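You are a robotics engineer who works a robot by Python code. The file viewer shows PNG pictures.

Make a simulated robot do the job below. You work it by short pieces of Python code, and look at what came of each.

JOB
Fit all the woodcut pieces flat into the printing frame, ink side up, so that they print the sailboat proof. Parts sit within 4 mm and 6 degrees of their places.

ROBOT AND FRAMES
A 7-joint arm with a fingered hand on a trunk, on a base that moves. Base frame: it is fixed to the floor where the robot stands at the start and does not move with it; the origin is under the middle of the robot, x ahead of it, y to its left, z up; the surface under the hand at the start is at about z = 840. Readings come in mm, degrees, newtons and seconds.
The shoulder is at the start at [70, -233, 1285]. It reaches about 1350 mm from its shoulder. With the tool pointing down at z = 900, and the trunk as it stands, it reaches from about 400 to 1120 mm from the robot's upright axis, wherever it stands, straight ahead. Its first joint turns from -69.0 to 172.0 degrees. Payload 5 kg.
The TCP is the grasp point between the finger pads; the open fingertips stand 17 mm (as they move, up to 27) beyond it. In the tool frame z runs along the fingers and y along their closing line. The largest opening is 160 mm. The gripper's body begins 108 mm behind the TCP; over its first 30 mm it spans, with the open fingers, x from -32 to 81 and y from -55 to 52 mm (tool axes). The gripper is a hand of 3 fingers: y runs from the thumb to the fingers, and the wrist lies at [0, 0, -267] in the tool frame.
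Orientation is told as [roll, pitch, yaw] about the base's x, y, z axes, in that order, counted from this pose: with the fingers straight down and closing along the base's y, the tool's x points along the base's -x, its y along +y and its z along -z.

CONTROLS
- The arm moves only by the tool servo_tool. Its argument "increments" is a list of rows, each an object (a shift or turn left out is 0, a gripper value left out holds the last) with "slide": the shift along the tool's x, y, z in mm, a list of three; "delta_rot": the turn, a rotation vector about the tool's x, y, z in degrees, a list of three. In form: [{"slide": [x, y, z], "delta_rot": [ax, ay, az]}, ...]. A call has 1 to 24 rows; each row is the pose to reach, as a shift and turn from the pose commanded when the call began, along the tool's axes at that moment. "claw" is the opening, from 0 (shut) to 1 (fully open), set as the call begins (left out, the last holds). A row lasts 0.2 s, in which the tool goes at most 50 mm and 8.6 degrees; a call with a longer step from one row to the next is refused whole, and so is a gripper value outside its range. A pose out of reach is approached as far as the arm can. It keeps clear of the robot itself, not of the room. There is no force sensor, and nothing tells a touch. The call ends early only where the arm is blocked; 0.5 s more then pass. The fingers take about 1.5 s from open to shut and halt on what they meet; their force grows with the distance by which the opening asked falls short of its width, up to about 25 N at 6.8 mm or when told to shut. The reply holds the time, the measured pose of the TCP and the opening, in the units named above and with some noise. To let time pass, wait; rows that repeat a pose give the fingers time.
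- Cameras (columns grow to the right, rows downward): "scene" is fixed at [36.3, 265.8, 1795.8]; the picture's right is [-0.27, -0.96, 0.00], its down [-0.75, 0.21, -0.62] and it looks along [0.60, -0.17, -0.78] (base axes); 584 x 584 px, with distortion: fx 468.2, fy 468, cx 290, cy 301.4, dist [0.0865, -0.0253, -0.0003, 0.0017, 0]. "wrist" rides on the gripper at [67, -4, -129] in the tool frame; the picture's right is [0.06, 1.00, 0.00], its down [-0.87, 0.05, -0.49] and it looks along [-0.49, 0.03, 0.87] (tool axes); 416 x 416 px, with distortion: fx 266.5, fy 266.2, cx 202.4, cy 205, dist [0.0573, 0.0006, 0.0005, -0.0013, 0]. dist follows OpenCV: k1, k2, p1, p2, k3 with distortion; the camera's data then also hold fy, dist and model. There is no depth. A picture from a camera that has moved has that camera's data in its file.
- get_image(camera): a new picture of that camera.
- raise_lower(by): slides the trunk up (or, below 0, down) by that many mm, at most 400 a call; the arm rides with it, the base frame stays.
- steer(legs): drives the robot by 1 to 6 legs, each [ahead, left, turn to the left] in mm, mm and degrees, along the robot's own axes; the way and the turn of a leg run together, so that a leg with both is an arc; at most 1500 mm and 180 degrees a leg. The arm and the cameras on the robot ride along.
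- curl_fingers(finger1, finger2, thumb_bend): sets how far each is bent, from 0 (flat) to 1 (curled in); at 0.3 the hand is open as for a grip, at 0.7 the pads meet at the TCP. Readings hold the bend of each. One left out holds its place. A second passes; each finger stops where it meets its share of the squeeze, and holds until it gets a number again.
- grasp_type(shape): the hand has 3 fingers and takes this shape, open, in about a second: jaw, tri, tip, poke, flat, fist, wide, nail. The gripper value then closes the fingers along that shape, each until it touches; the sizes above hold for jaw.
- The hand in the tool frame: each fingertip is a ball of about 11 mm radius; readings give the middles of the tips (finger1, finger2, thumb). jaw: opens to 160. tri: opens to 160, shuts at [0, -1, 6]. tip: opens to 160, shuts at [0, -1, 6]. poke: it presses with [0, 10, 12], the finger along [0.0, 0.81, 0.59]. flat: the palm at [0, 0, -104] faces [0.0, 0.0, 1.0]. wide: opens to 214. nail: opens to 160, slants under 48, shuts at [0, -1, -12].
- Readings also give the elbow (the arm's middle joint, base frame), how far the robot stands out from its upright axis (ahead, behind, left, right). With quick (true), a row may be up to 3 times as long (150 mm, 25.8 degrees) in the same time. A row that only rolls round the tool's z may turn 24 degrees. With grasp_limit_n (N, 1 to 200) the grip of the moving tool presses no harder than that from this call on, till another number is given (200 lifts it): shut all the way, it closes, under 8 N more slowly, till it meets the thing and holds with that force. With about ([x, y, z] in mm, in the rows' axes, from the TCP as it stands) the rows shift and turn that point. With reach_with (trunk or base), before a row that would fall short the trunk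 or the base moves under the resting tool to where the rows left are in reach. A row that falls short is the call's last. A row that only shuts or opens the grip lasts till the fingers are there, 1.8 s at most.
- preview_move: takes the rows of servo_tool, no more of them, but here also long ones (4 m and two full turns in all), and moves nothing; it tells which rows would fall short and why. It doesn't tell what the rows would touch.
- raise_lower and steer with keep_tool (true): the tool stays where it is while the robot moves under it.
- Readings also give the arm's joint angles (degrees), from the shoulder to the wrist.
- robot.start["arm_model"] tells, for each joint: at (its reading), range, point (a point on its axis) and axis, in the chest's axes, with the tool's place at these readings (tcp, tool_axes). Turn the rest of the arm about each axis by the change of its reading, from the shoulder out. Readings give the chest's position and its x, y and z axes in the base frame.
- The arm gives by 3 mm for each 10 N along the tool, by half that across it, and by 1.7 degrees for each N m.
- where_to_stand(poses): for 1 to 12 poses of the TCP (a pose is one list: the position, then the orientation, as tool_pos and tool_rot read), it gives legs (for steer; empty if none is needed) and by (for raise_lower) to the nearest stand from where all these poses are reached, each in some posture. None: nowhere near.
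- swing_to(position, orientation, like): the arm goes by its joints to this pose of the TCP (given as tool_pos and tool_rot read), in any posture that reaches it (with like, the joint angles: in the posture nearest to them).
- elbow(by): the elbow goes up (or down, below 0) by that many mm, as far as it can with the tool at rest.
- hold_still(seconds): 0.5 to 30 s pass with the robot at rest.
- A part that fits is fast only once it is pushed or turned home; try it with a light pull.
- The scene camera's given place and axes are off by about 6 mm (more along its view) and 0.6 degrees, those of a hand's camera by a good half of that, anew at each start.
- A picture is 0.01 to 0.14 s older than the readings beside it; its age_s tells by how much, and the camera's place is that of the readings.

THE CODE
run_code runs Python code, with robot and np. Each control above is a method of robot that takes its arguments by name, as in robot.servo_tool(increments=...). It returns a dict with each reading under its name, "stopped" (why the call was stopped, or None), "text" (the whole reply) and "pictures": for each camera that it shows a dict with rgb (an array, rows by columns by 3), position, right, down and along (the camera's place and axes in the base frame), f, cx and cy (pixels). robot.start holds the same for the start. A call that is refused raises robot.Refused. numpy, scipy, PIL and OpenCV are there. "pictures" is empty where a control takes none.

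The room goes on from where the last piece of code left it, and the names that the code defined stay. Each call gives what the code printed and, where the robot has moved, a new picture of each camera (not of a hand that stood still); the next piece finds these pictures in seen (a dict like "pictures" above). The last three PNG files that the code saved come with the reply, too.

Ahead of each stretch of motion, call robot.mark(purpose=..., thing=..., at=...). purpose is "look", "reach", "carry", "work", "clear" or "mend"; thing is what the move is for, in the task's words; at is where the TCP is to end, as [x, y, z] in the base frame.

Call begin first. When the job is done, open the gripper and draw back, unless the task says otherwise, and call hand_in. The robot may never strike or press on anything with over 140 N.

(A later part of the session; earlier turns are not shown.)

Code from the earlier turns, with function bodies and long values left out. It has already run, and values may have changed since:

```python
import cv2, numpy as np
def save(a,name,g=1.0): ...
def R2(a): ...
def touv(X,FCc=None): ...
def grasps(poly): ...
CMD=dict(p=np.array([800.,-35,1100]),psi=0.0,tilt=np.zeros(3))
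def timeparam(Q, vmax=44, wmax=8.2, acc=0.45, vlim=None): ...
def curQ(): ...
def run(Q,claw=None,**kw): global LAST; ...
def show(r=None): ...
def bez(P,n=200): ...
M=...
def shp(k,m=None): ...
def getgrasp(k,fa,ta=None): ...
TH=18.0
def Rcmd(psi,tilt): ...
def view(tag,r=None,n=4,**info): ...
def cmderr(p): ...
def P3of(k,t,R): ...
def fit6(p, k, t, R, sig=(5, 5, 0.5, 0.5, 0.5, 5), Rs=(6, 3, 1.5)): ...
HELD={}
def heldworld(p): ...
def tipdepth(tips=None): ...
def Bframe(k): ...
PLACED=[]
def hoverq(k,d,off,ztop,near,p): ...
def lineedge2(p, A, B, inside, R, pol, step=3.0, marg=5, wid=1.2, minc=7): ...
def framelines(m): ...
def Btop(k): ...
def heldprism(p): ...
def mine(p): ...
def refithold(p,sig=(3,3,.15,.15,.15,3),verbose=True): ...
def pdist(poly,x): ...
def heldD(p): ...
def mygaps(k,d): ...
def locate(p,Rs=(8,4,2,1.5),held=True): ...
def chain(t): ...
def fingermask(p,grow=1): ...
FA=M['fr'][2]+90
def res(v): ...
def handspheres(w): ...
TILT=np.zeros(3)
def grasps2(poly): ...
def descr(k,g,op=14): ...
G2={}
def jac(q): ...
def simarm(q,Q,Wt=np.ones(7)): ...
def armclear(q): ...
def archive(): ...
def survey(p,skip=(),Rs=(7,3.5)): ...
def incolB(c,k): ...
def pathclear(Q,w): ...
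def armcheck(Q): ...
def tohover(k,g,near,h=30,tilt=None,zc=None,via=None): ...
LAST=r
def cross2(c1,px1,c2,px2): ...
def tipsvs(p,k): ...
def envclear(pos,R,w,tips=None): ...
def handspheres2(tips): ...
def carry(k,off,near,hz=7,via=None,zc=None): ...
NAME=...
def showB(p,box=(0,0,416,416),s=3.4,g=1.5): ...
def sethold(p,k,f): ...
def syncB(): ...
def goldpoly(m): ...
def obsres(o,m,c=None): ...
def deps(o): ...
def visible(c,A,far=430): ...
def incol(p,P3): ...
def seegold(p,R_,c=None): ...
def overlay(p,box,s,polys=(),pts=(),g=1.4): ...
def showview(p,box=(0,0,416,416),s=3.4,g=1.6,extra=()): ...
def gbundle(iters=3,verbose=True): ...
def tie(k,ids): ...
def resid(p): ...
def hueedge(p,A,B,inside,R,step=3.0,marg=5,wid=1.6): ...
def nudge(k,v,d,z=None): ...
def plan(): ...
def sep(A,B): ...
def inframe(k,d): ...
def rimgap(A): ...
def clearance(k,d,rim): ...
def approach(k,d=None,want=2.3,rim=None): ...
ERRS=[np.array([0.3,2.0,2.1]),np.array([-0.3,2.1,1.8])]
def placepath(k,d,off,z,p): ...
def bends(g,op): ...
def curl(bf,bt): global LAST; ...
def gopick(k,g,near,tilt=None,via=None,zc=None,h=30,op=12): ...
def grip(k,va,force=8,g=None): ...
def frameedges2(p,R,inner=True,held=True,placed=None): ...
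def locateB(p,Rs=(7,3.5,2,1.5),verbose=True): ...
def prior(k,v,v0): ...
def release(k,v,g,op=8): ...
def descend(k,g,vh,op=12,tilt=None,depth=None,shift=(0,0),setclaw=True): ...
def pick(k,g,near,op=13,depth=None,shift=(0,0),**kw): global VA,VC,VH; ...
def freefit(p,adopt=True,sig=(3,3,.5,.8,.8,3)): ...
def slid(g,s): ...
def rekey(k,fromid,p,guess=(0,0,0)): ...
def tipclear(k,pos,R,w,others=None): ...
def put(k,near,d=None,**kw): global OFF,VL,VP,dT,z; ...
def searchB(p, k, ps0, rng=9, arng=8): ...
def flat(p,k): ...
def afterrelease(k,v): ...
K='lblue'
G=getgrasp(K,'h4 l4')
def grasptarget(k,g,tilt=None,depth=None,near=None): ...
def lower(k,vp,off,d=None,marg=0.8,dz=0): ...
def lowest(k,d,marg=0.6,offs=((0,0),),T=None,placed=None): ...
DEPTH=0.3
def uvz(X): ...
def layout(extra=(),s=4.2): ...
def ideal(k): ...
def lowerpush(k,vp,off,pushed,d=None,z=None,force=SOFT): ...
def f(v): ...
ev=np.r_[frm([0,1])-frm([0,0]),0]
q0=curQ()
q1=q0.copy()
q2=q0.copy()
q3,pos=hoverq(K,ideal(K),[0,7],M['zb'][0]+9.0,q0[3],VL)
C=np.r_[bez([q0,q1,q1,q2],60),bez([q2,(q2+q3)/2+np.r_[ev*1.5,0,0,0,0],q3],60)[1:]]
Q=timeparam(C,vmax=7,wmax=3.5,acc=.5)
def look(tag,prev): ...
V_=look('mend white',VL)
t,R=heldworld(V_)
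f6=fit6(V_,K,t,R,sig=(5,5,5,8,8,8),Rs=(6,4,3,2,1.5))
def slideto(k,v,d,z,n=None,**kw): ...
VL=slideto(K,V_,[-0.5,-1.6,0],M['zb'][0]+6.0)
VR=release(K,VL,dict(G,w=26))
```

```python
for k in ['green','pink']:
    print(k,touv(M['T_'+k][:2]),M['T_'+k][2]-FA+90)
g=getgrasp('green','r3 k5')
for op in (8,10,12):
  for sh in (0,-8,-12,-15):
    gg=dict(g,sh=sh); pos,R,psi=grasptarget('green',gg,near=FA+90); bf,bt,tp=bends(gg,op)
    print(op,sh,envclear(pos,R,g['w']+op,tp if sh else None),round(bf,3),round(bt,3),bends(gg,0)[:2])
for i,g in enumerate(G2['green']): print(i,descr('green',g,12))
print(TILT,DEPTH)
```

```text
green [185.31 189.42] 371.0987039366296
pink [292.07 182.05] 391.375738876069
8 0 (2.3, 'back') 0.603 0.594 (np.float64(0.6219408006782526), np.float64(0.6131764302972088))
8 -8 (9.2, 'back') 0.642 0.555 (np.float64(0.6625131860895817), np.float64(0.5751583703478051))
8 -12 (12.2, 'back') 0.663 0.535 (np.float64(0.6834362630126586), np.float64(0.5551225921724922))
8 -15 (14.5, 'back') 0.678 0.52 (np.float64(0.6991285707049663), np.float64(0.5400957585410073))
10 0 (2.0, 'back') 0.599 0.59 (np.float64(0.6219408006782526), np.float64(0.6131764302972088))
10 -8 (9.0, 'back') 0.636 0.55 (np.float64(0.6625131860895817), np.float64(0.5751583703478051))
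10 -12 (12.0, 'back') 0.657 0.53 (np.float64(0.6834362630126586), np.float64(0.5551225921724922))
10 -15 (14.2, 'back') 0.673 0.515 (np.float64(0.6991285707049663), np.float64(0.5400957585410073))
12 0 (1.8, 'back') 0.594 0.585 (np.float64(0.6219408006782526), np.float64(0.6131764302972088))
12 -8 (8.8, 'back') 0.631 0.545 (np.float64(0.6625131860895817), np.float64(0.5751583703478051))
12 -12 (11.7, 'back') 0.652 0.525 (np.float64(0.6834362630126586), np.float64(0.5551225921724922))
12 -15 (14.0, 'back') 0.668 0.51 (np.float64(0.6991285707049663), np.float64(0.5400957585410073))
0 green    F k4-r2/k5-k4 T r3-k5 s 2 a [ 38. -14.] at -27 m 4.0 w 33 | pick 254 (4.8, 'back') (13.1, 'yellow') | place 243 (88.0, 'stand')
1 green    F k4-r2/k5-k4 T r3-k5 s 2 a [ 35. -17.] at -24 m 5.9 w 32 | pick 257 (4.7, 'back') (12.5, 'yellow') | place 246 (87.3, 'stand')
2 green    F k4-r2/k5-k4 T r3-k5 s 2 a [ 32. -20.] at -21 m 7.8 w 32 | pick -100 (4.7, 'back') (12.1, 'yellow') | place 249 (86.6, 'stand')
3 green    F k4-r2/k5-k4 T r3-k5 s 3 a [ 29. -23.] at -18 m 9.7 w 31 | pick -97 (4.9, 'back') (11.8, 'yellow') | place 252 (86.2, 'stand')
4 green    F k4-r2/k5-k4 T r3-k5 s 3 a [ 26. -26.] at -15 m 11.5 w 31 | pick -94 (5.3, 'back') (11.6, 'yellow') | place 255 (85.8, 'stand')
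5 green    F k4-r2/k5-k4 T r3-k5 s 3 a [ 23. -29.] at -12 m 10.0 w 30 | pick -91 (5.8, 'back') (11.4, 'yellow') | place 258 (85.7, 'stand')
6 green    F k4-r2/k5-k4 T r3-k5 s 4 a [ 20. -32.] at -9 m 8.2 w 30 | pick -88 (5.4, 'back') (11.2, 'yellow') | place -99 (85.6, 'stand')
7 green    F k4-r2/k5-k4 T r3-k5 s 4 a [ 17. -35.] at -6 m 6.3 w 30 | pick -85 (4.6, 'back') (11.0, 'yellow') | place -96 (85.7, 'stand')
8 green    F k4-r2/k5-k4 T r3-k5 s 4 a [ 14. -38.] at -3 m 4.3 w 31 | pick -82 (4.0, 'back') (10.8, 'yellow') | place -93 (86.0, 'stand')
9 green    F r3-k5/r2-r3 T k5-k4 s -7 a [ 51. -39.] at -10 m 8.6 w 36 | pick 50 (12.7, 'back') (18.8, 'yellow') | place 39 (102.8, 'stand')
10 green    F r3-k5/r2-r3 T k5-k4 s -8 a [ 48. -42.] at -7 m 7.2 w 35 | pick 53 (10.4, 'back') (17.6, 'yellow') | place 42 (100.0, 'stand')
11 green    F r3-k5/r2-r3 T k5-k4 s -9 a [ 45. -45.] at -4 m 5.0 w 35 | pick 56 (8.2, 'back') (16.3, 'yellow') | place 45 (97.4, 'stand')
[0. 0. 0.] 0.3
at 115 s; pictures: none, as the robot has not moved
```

```python
K='green'; G=G2[K][10]
Q,pos=tohover(K,G,FA+53); print(armcheck(Q))
VH=gopick(K,G,FA+53,op=12); save(showview(VH),'a.png')
```

```text
((38, 'back'), array([ 107.,   13., -126.,   81.,  -61.,   22.,   -7.]))
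13 rows; clear (12.4, 'back') phi 53
t 117.9 pos [883.5, -46.1, 895.2] err [-2.34  0.99  3.91] [-0.02  0.32 -0.1 ] w 34.1 tips [[14.8, 26.7, 7.1], [-14.8, 27.7, 6.0], [0.6, -29.2, 4.9]] 
  q [107.9, 13.1, -126.3, 81.3, -60.7, 21.8, -6.9] elbow uv [ 335.09 -175.8 ] 1432.3 chest [7.3, -2.7, 1284.7]
['yellow', 'pink', 'green'] [ 0.85  0.11 -0.06  0.05  0.09 -0.14] [-1.27  2.1   4.02]
at 118 s; pictures: scene, wrist, a.png
```

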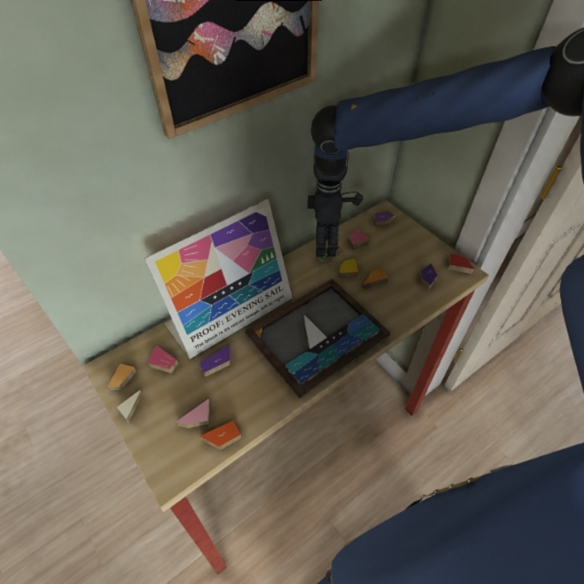

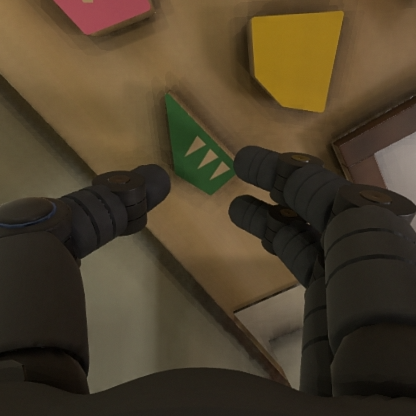

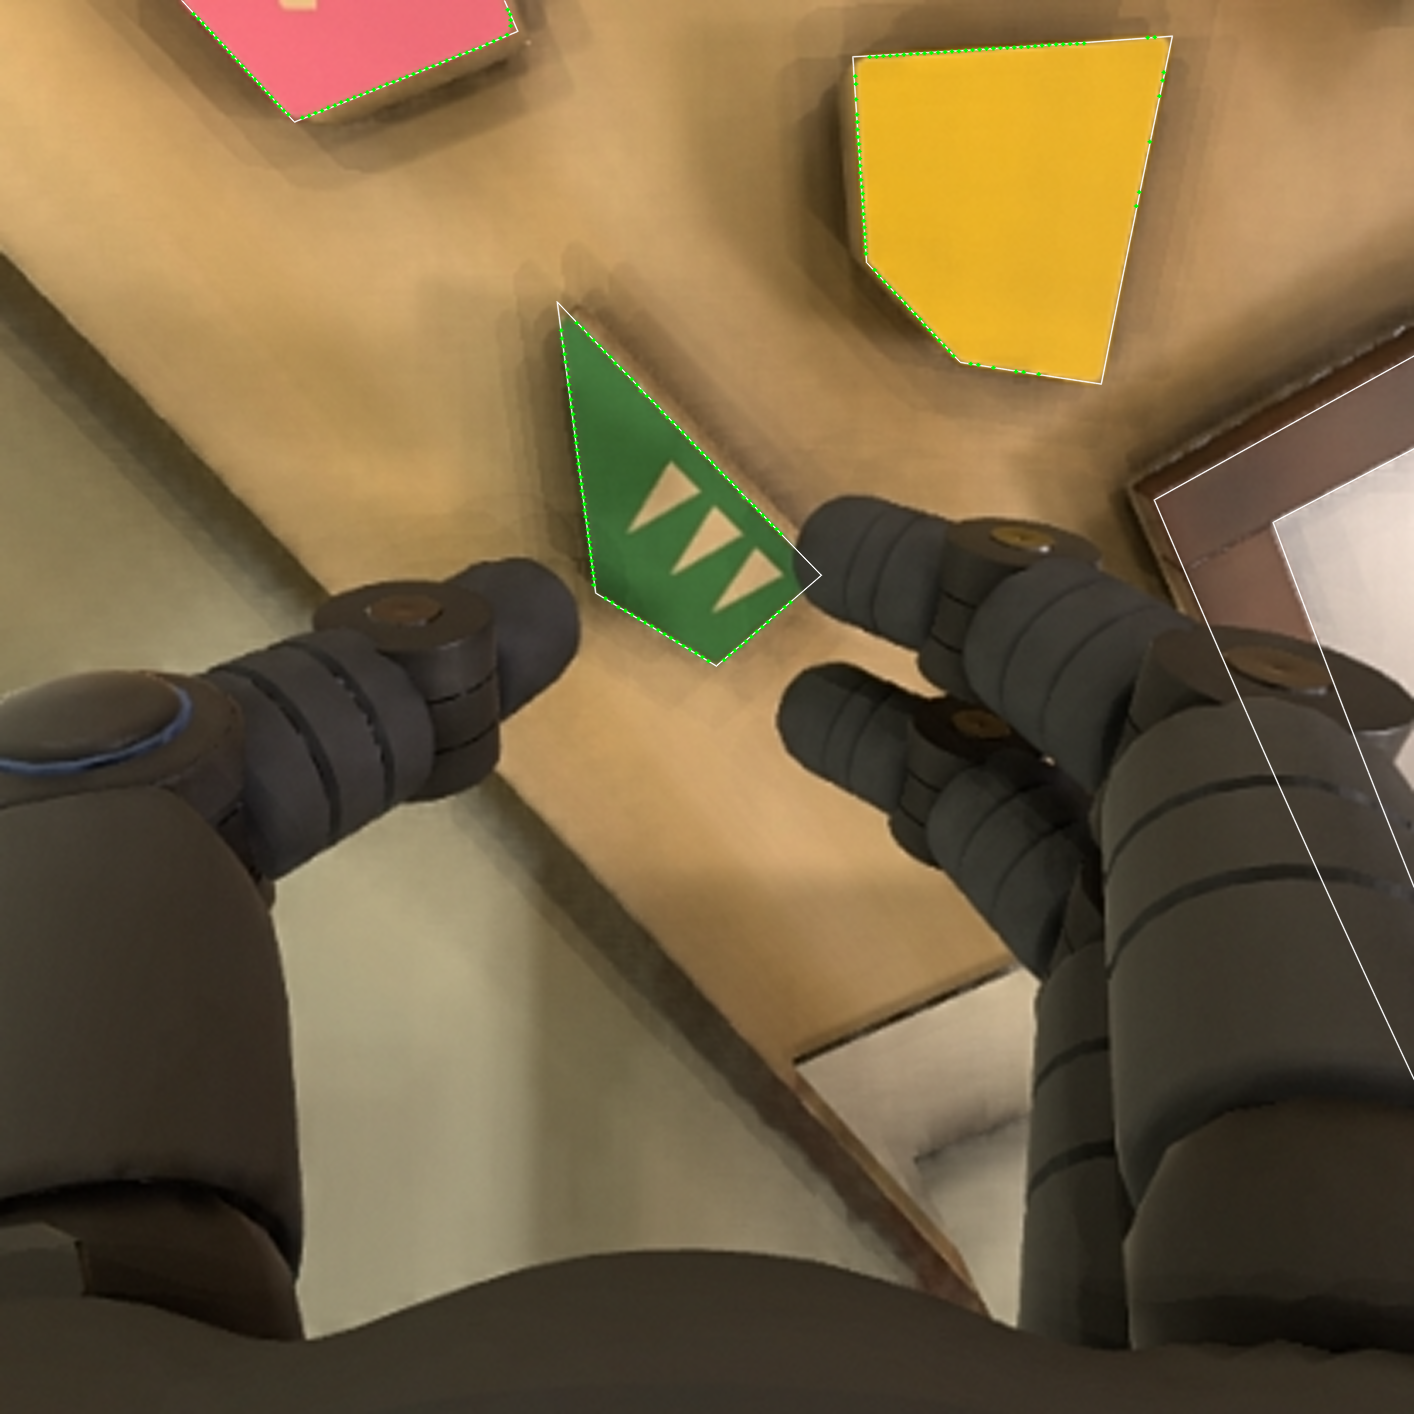

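```python
VA,dep,cl=descend(K,G,VH,op=13,depth=0.8)
assert dep.min()>-0.8 and dep.max()<4 and cl.min()>0.5
VC=grip(K,VA,g=G); save(showview(VC,extra=[P3of(K,*heldworld(VC))]),'a.png')
```

```text
clear (10.3, 'back') (17.4, 'yellow')
t 119.2 w 48.1 jaw err [-0.41  0.13  0.14] depth [1.46 1.45 0.41] side gaps [4.   4.14 6.9 ] cmd err [-0.91  2.48  2.25]
w 31.1 piece moved [-0.    0.48  0.14  0.08 -0.05 -1.13] cnt [32 21  7 42] res 0.06 tips in piece [[-15.1, -22.6, -1.4], [-36.8, -2.6, -1.4], [13.0, 24.6, -0.4]] ['yellow']
at 121 s; pictures: scene, wrist, a.png
```

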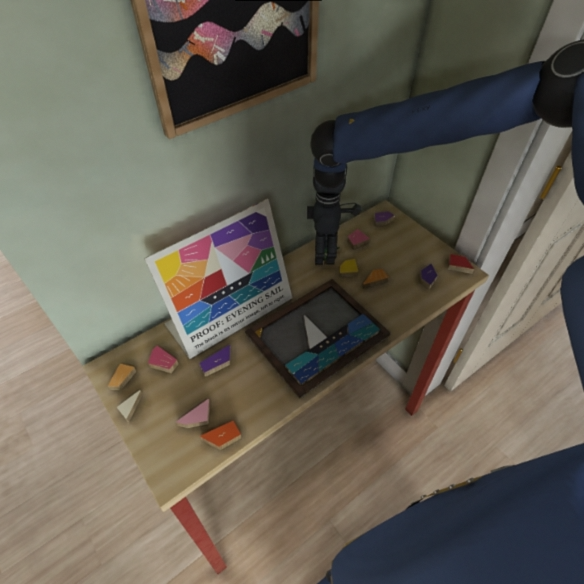

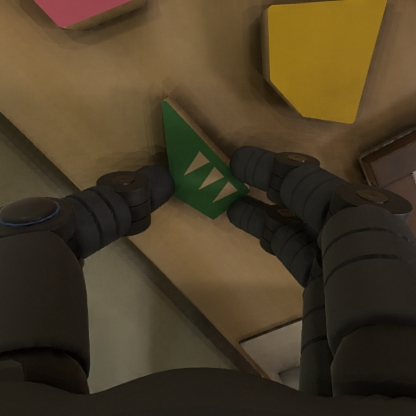

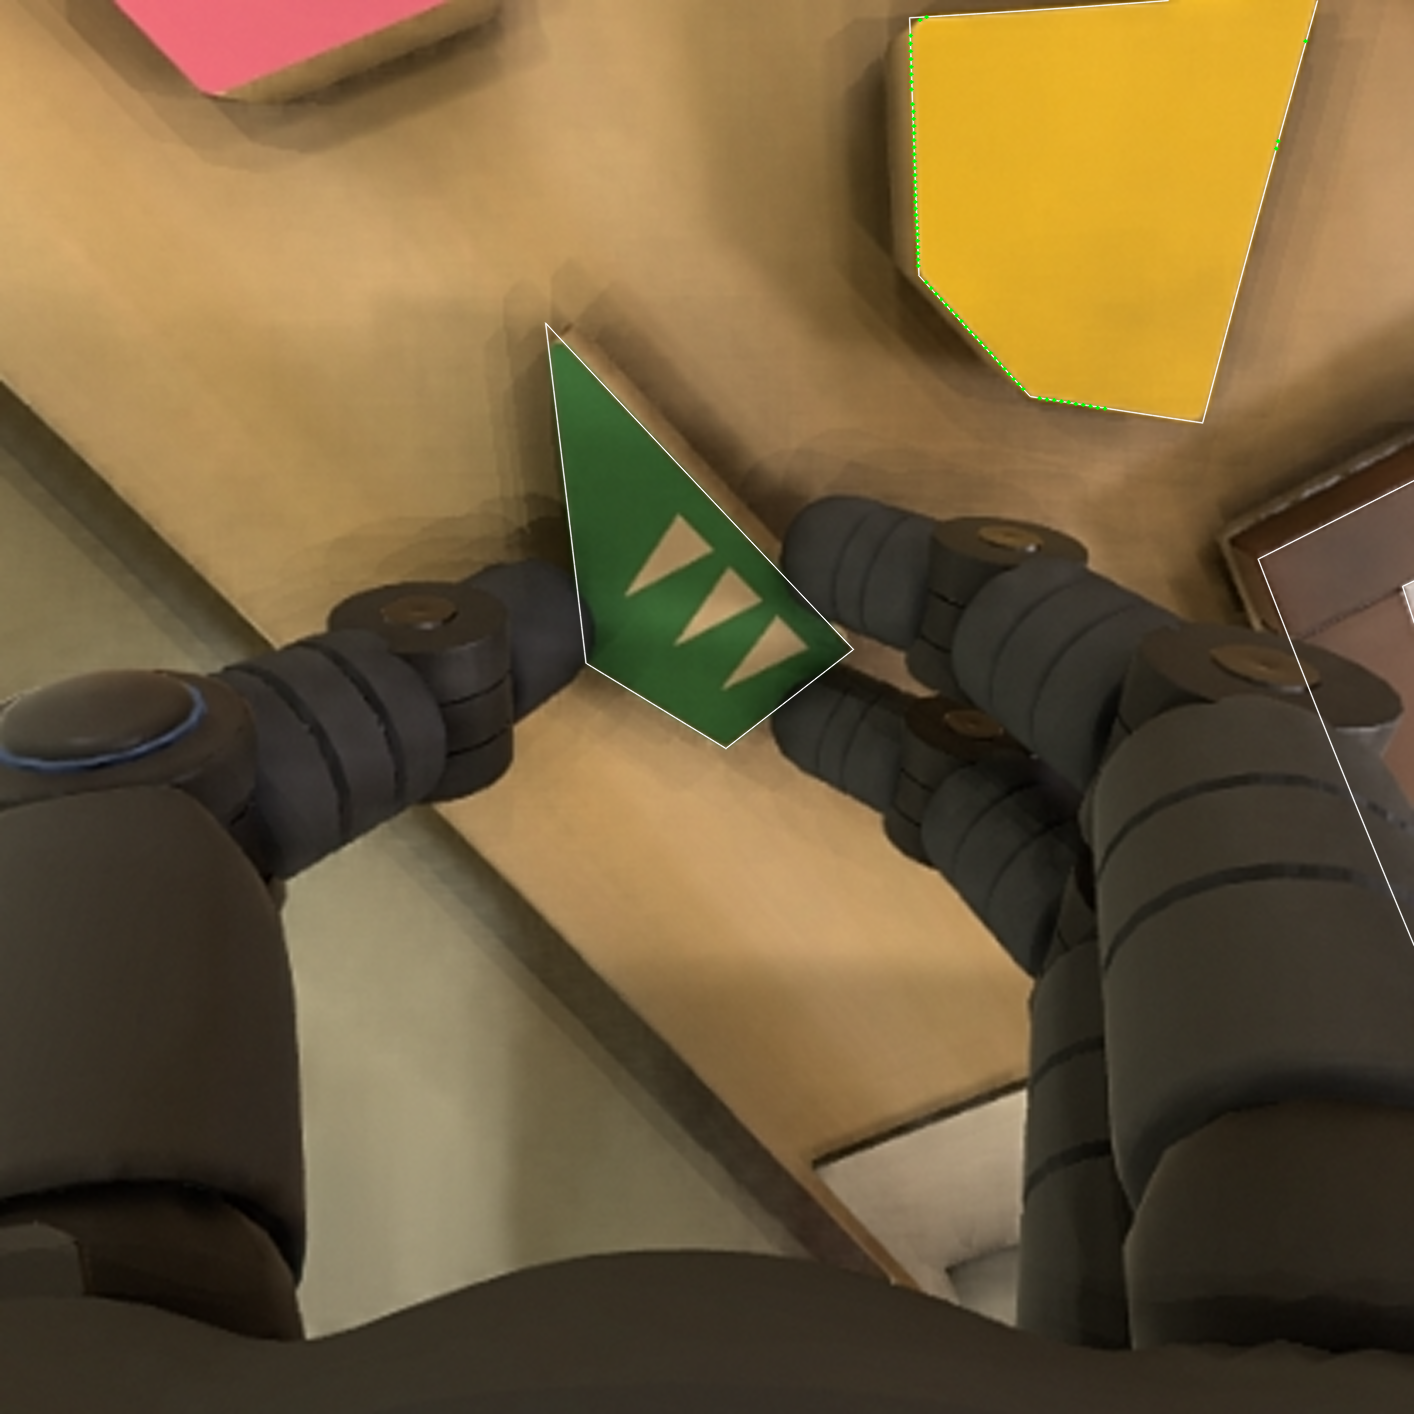

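```python
dG=np.array([1.3,-0.1,0]); OFF=approach(K,dG,want=3.5)
VP=carry(K,OFF,FA+42,via=R2(FA-90)@[35,-55]); freefit(VP); print(heldD(VP)); save(showB(VP),'b.png'); print({k:Bframe(k).round(1).tolist() for k in PLACED})
```

```text
approach offset [-2.    3.46] clearance 3.5 over rim
11 rows; clear (35.9, 'back') phi 43.26065447763267
t 123.3 pos [597.3, 136.8, 893.9] err [1.97 0.68 1.79] [-0.12  0.16 -0.16] w 30.5 tips [[14.5, 25.3, 6.8], [-14.9, 27.5, 5.6], [-0.7, -27.5, 5.2]] 
  q [107.5, 4.9, -113.6, 111.3, -63.8, 8.3, 39.4] elbow uv [ 262.37 -138.51] 1439.0 chest [6.5, -0.6, 1285.4]
in hand: change [ 0.14 -0.07  0.07  0.04 -0.03 -0.36] cnt [31 21  1 42] res 0.08
view corr [ 0.37  0.09 -0.04 -0.05 -0.04 -0.05] sd [0.11 0.09 0.08] seen 4 moved {'navy': [-0.6, -0.1, 0.3], 'teal2': [-0.1, -0.3, 0.4]} res 0.12
held (array([-0.09,  4.32, -0.46]), np.float64(25.343290090362075), np.float64(0.1743903597797525)) cmd err [2.04 0.69 1.68]
free fit [-0.86 -0.47  3.28 -0.24  3.87  0.6 ] +- [0.29 0.24 1.44 2.15 0.97 0.48] res 0.12
tips in piece [[-15.4, -21.3, -6.5], [-37.0, -1.2, -5.7], [13.0, 25.6, -1.9]]
(array([0.02, 3.34, 0.14]), np.float64(28.626515983991794), np.float64(4.022120350103462))
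{'navy': [-0.8, -0.9, -0.2], 'teal3': [-0.5, -1.0, -0.9], 'teal2': [-0.5, -0.1, 0.8], 'blue': [-0.7, 0.7, -0.2], 'teal1': [-0.3, -0.8, 0.1], 'hull': [-1.7, -0.0, 0.8], 'lblue': [-0.4, -0.3, 0.7], 'white': [-1.4, -1.3, 0.8]}
at 123 s; pictures: scene, wrist, b.png
```

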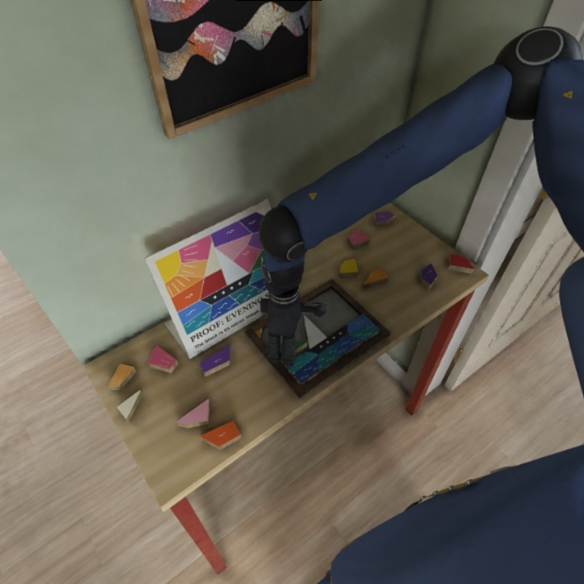

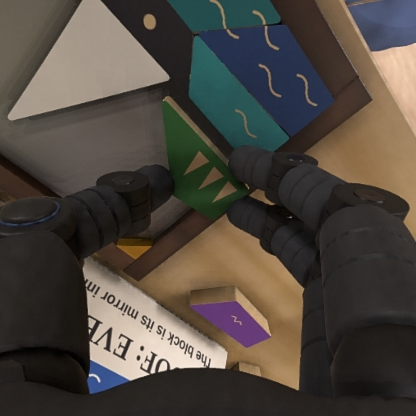

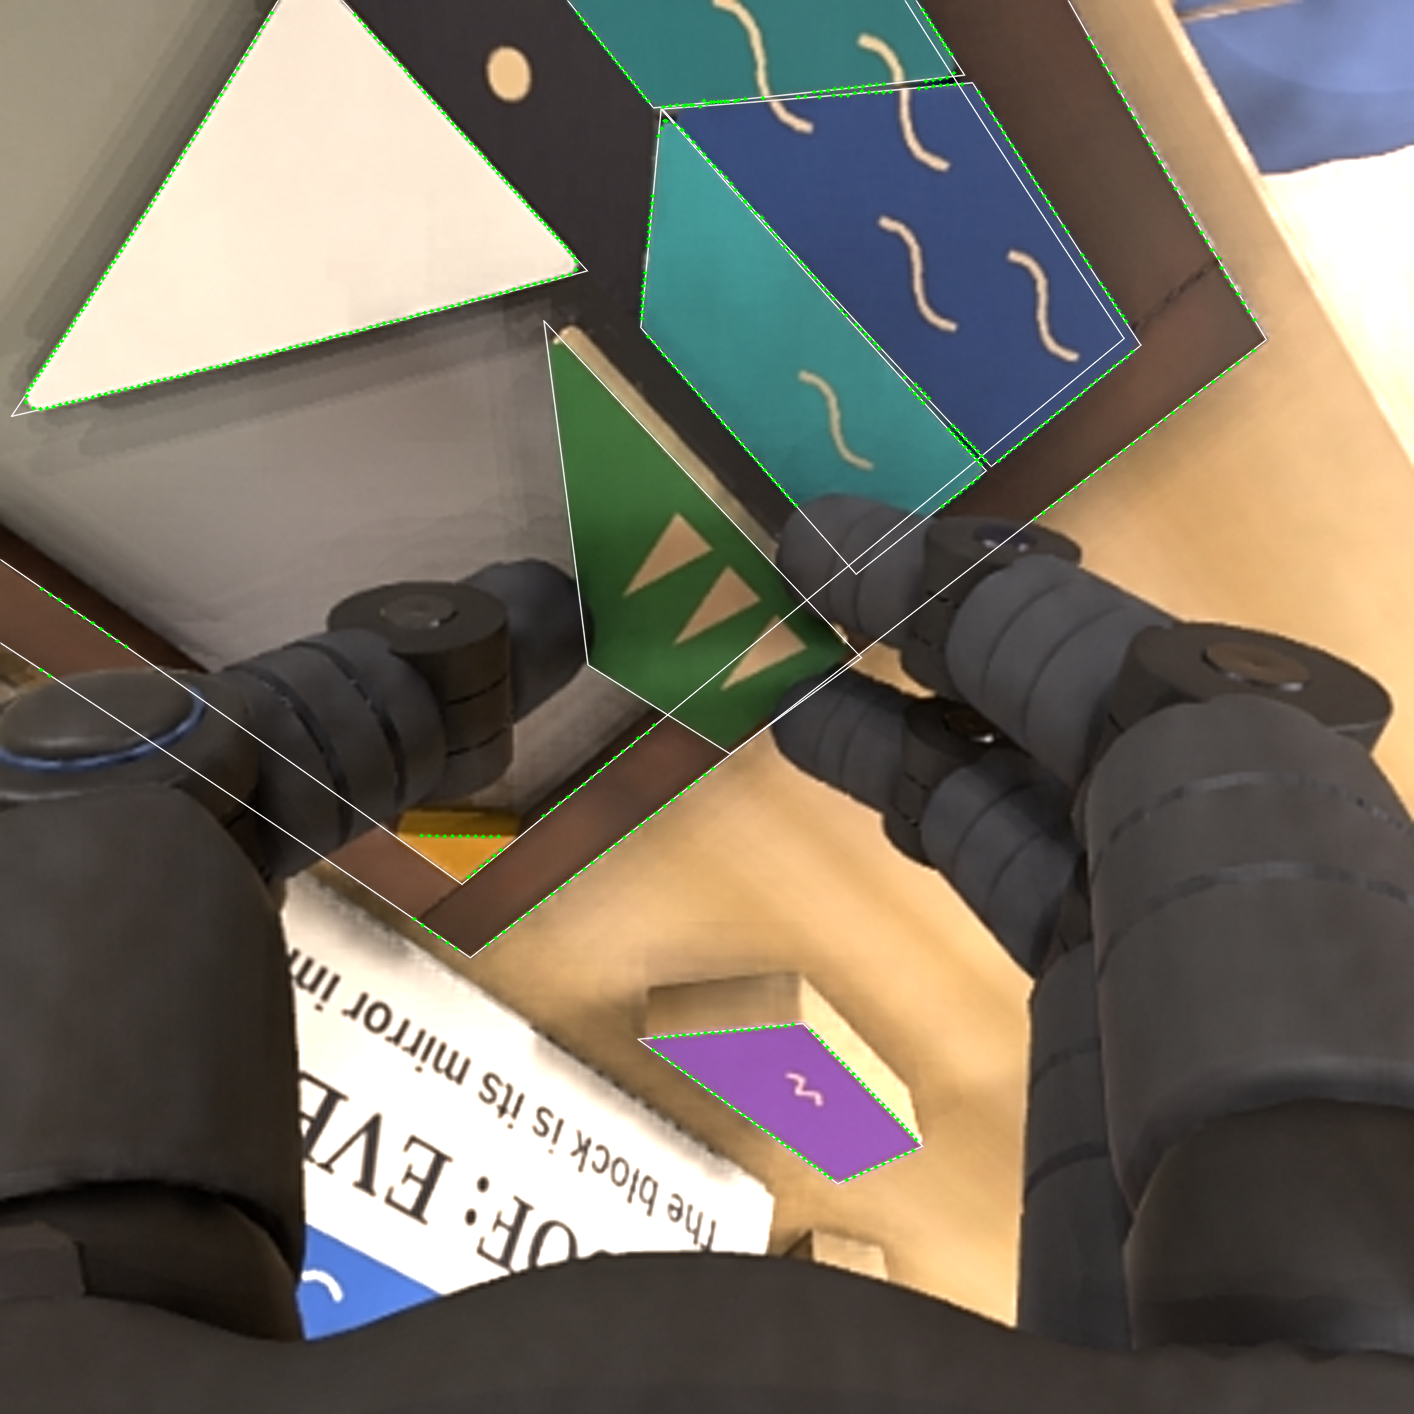

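```python
HELD.update(VC['held']); refithold(VP); print(heldD(VP),tipdepth())
def freefit(p,adopt=True,sig=(3,3,.5,.8,.8,3)):
    t,R=heldworld(p); f=fit6(p,HELD['k'],t,R,sig=(3,3,3,5,5,3),Rs=(3,2,1.5)); print('free fit',f['v'],'+-',f['sd'],'res %.2f'%f['res'],f['cnt'])
    if adopt:
        if np.linalg.norm(f['v'][3:5])<2.0 or f['sd'][2]>0.9: f=fit6(p,HELD['k'],t,R,sig=sig if f['sd'][2]<0.9 else (3,3,.2,.3,.3,3),Rs=(3,2,1.5))
        sethold(p,HELD['k'],f); print('tips in piece',tipdepth().round(1).tolist())
OFF=approach(K,dG,want=3.5); VL,dT,z=lower(K,VP,OFF,d=dG); ERRS.append(cmderr(VL)[0]); save(showB(VL),'b.png')
```

```text
in hand: change [ 0.14 -0.07  0.07  0.04 -0.03 -0.36] cnt [31 21  1 42] res 0.08
(array([-0.1 ,  4.34, -0.49]), np.float64(25.284293736866175), np.float64(0.21398352081296182)) [[-15.12 -22.8   -1.43]
 [-36.94  -2.98  -1.47]
 [ 12.75  24.54  -0.47]]
approach offset [-2.25  2.68] clearance 3.6 over rim
target [ 1.3 -0.1  0. ] [('rim', [2.7, 2.7]), ('hull', [1.6, 1.4]), ('teal3', [1.1, 2.0])] release height 14.4 (teal3)
in hand: change [-0.   -0.    0.    0.01  0.01  0.21] cnt [29 21  6 43] res 0.07
view corr [-0.42  0.07  0.06  0.01 -0.08 -0.01] sd [0.1  0.08 0.09] seen 4 moved {} res 0.11
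t 124.6 w 31.9 held (array([0.99, 0.73, 0.24]), np.float64(15.667429548010205), np.float64(0.5184989215398903)) [('rim', [2.3, 2.4]), ('hull', [2.6, 2.5]), ('teal3', [1.9, 3.0])] cmd err [0.75 2.54 2.76]
free fit [ 0.08  0.02 -0.33  0.69  0.11  0.11] +- [0.26 0.23 1.32 2.09 1.12 0.4 ] res 0.07 [30 21  6 42]
at 125 s; pictures: scene, wrist, b.png
```

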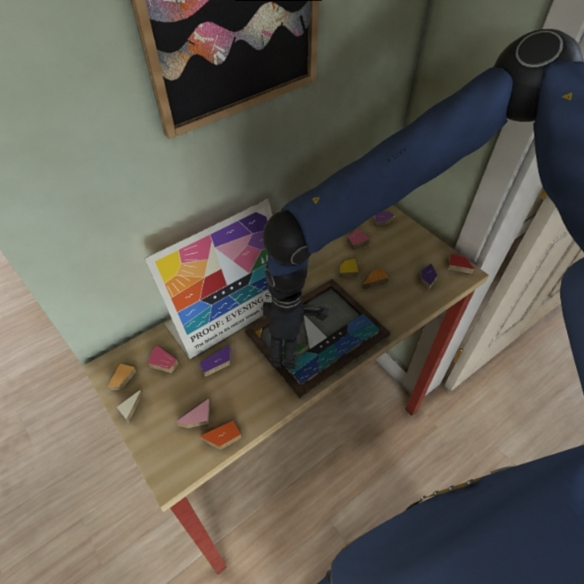

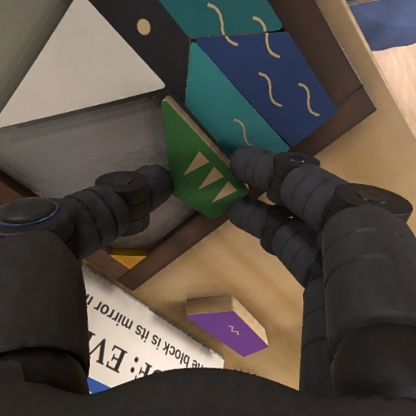

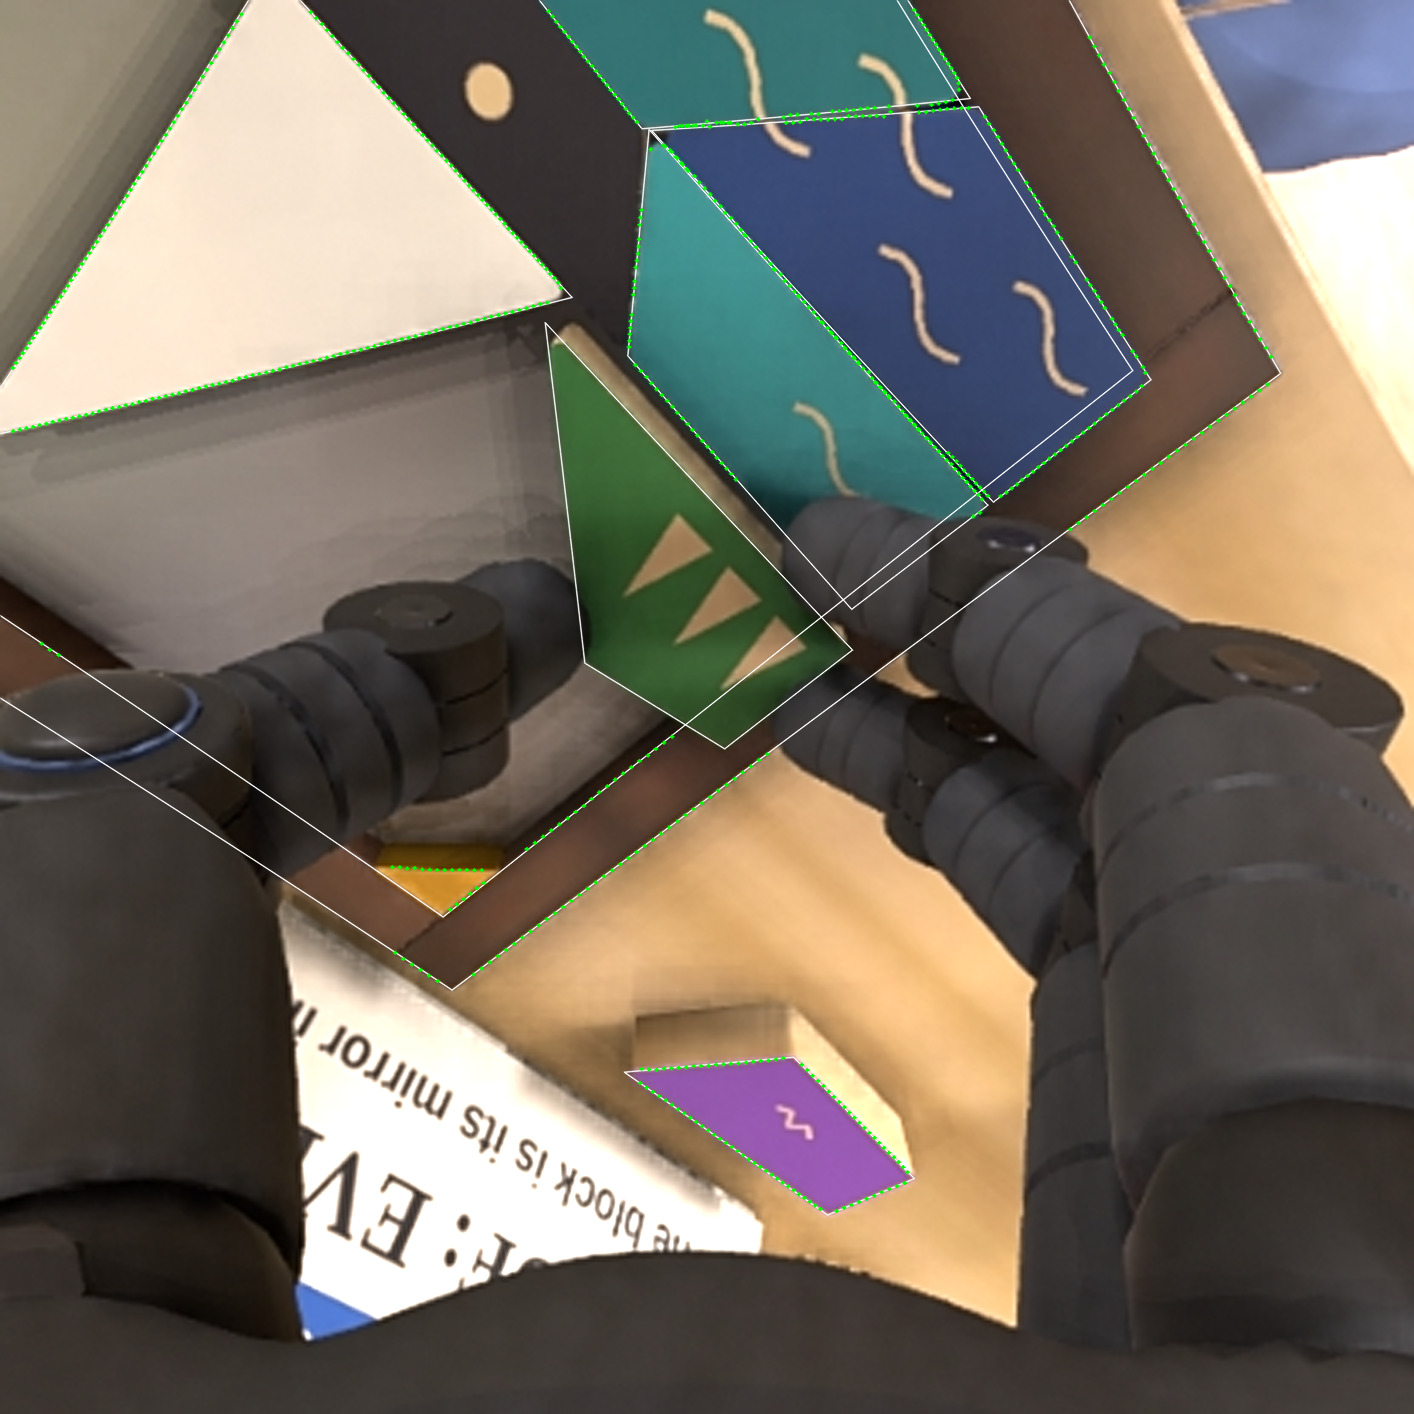

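```python
VR=release(K,VL,G); save(showB(VR),'b.png')
```

```text
view corr [-0.5   0.15  0.09  0.01 -0.12 -0.02] sd [0.1  0.08 0.09] seen 5 moved {} res 0.12
green flatness: dz 3.7+-0.7 tilt [ 0.26 -0.84] +- [1.4 0.7] [36 15 19 38] res 0.15
green lies at [ 0.46 -0.42 -0.95] shift on release [-0.54 -1.15 -1.19] [('rim', [2.1, 1.6]), ('hull', [0.8, 0.4]), ('teal3', [1.4, 1.2])]
at 126 s; pictures: scene, wrist, b.png
```

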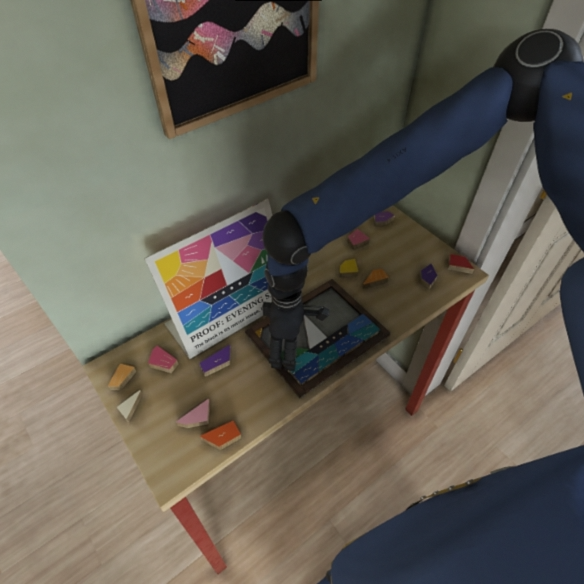

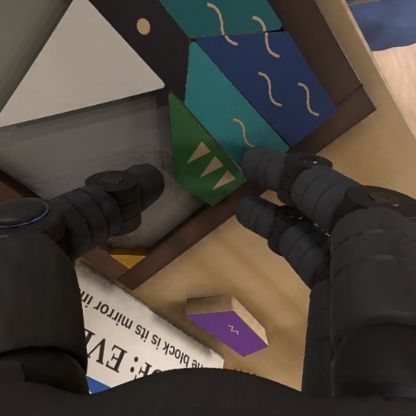

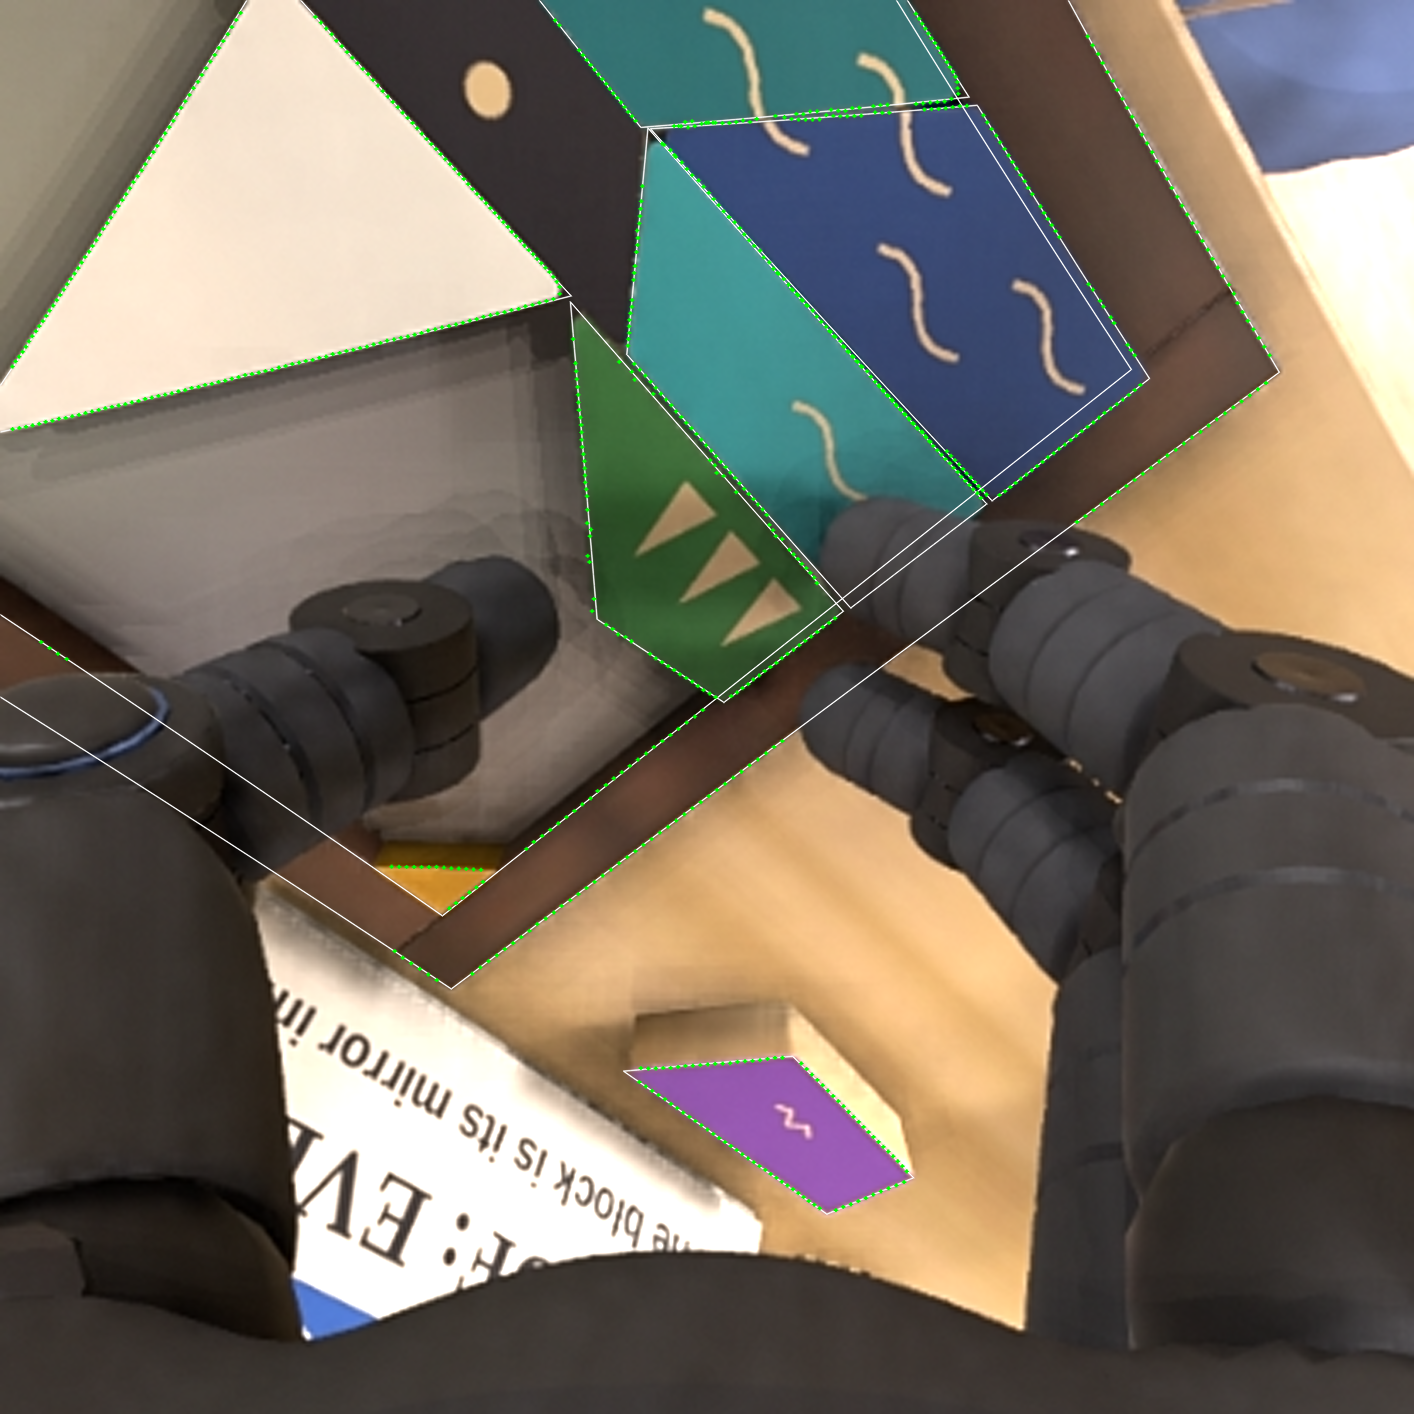

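```python
print(list(G2))
def listg(k,op=12):
    for g in grasps(shp(k)): print('P ',descr(k,g,op))
    if k not in G2: G2[k]=grasps2(shp(k))
    for i,g in enumerate(G2[k]): print(i,descr(k,g,op),'slack %.0f'%g['slack'])
listg('pink'); listg('red')
```

```text
['blue', 'purple1', 'magenta', 'purple2', 'dpurple', 'red', 'lpink', 'green', 'orange', 'yellow']
P  pink     F k5-k3 T k2-k4 s 0 a [0 0] at 16 m 10.6 w 49 | pick 181 (7.9, 'back') (17.0, 'purple2') | place 149 (86.2, 'stand')
P  pink     F k4-k5 T k3-k2 s 0 a [0 0] at 18 m 11.9 w 45 | pick 81 (6.9, 'back') (28.2, 'yellow') | place 49 (79.3, 'stand')
P  pink     F k3-k2 T k4-k5 s -4 a [0 0] at 18 m 6.5 w 47 | pick -82 (9.5, 'back') (60.9, 'yellow') | place 247 (68.8, 'stand')
P  pink     F k2-k4 T k5-k3 s 5 a [0 0] at 16 m 3.7 w 51 | pick -15 (43.8, 'back') (38.2, 'purple2') | place -47 (76.7, 'stand')
0 pink     F k3-k2/k5-k3 T k4-k5 s 0 a [ 49. -49.] at -31 m 7.4 w 49 | pick 229 (18.0, 'back') (24.1, 'yellow') | place 198 (86.9, 'stand') slack 0
1 pink     F k3-k2/k5-k3 T k4-k5 s -1 a [ 46. -52.] at -28 m 10.0 w 48 | pick 232 (16.7, 'back') (26.7, 'yellow') | place 201 (88.5, 'stand') slack 0
2 pink     F k4-k5/k2-k4 T k5-k3 s -2 a [ 49. -47.] at 31 m 3.0 w 53 | pick 31 (34.6, 'back') (16.9, 'yellow') | place 0 (98.8, 'stand') slack 0
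P  red      F m4-h1 T j2-m3 s 0 a [0 0] at 1 m 10.7 w 41 | pick 38 (-15.3, 'casing') (30.0, 'dpurple') | place 90 (79.4, 'stand')
P  red      F j2-m3 T m4-h1 s 6 a [0 0] at 1 m 4.2 w 41 | pick 218 (-15.5, 'casing') (41.0, 'dpurple') | place -89 (80.7, 'stand')
P  red      F m3-m4 T h1-j2 s -2 a [0 0] at 31 m 5.4 w 53 | pick -52 (1.6, 'casing') (11.0, 'dpurple') | place 0 (114.0, 'stand')
0 red      F j2-m3/h1-j2 T m4-h1 s 0 a [ 30. -29.] at -30 m 8.2 w 42 | pick 188 (-16.0, 'casing') (26.4, 'dpurple') | place 240 (88.9, 'stand') slack 0
1 red      F j2-m3/h1-j2 T m4-h1 s 0 a [ 27. -32.] at -27 m 10.2 w 41 | pick 191 (-16.2, 'casing') (28.6, 'dpurple') | place 243 (87.1, 'stand') slack 0
2 red      F j2-m3/h1-j2 T m4-h1 s 0 a [ 24. -35.] at -24 m 8.6 w 40 | pick 194 (-16.2, 'casing') (30.7, 'dpurple') | place 246 (85.5, 'stand') slack 0
3 red      F j2-m3/h1-j2 T m4-h1 s -0 a [ 21. -38.] at -21 m 6.9 w 40 | pick 197 (-16.2, 'casing') (32.8, 'dpurple') | place 249 (84.0, 'stand') slack 0
4 red      F j2-m3/h1-j2 T m4-h1 s -0 a [ 18. -41.] at -18 m 5.2 w 39 | pick 200 (-16.2, 'casing') (34.9, 'dpurple') | place 252 (82.9, 'stand') slack 0
5 red      F j2-m3/h1-j2 T m4-h1 s -1 a [ 15. -44.] at -15 m 3.4 w 39 | pick 203 (-16.5, 'casing') (37.1, 'dpurple') | place 255 (81.9, 'stand') slack 0
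6 red      F m4-h1/m3-m4 T h1-j2 s -3 a [ 51. -39.] at 8 m 4.8 w 44 | pick -13 (-19.5, 'casing') (11.1, 'dpurple') | place 39 (108.9, 'stand') slack 0
at 126 s; pictures: none, as the robot has not moved
```

```python
K='pink'; G=getgrasp(K,'k4 k5'); via=R2(FA-90)@[35,-55]
Q,pos=tohover(K,G,FA+81,via=via); print(armcheck(Q))
VH=gopick(K,G,FA+81,op=12,via=via); save(showview(VH),'a.png')
```

```text
((47, 'back'), array([ 109.,   18., -133.,   78.,  -57.,   25.,  -42.]))
13 rows; clear (9.4, 'back') phi 81
t 128.9 pos [917.5, -154.6, 892.8] err [-2.57  2.12  1.51] [ 0.13  0.34 -0.3 ] w 42.3 tips [[15.3, 32.2, 7.3], [-15.1, 31.9, 6.2], [-1.4, -34.4, 5.8]] 
  q [106.2, 20.1, -125.9, 77.5, -63.5, 21.1, -45.0] elbow uv [ 392.99 -207.83] 1412.2 chest [6.2, -3.9, 1287.0]
['yellow', 'pink'] [-0.91 -0.27 -0.63 -0.06 -0.07 -0.11] [-1.94  2.65  1.29]
at 129 s; pictures: scene, wrist, a.png
```

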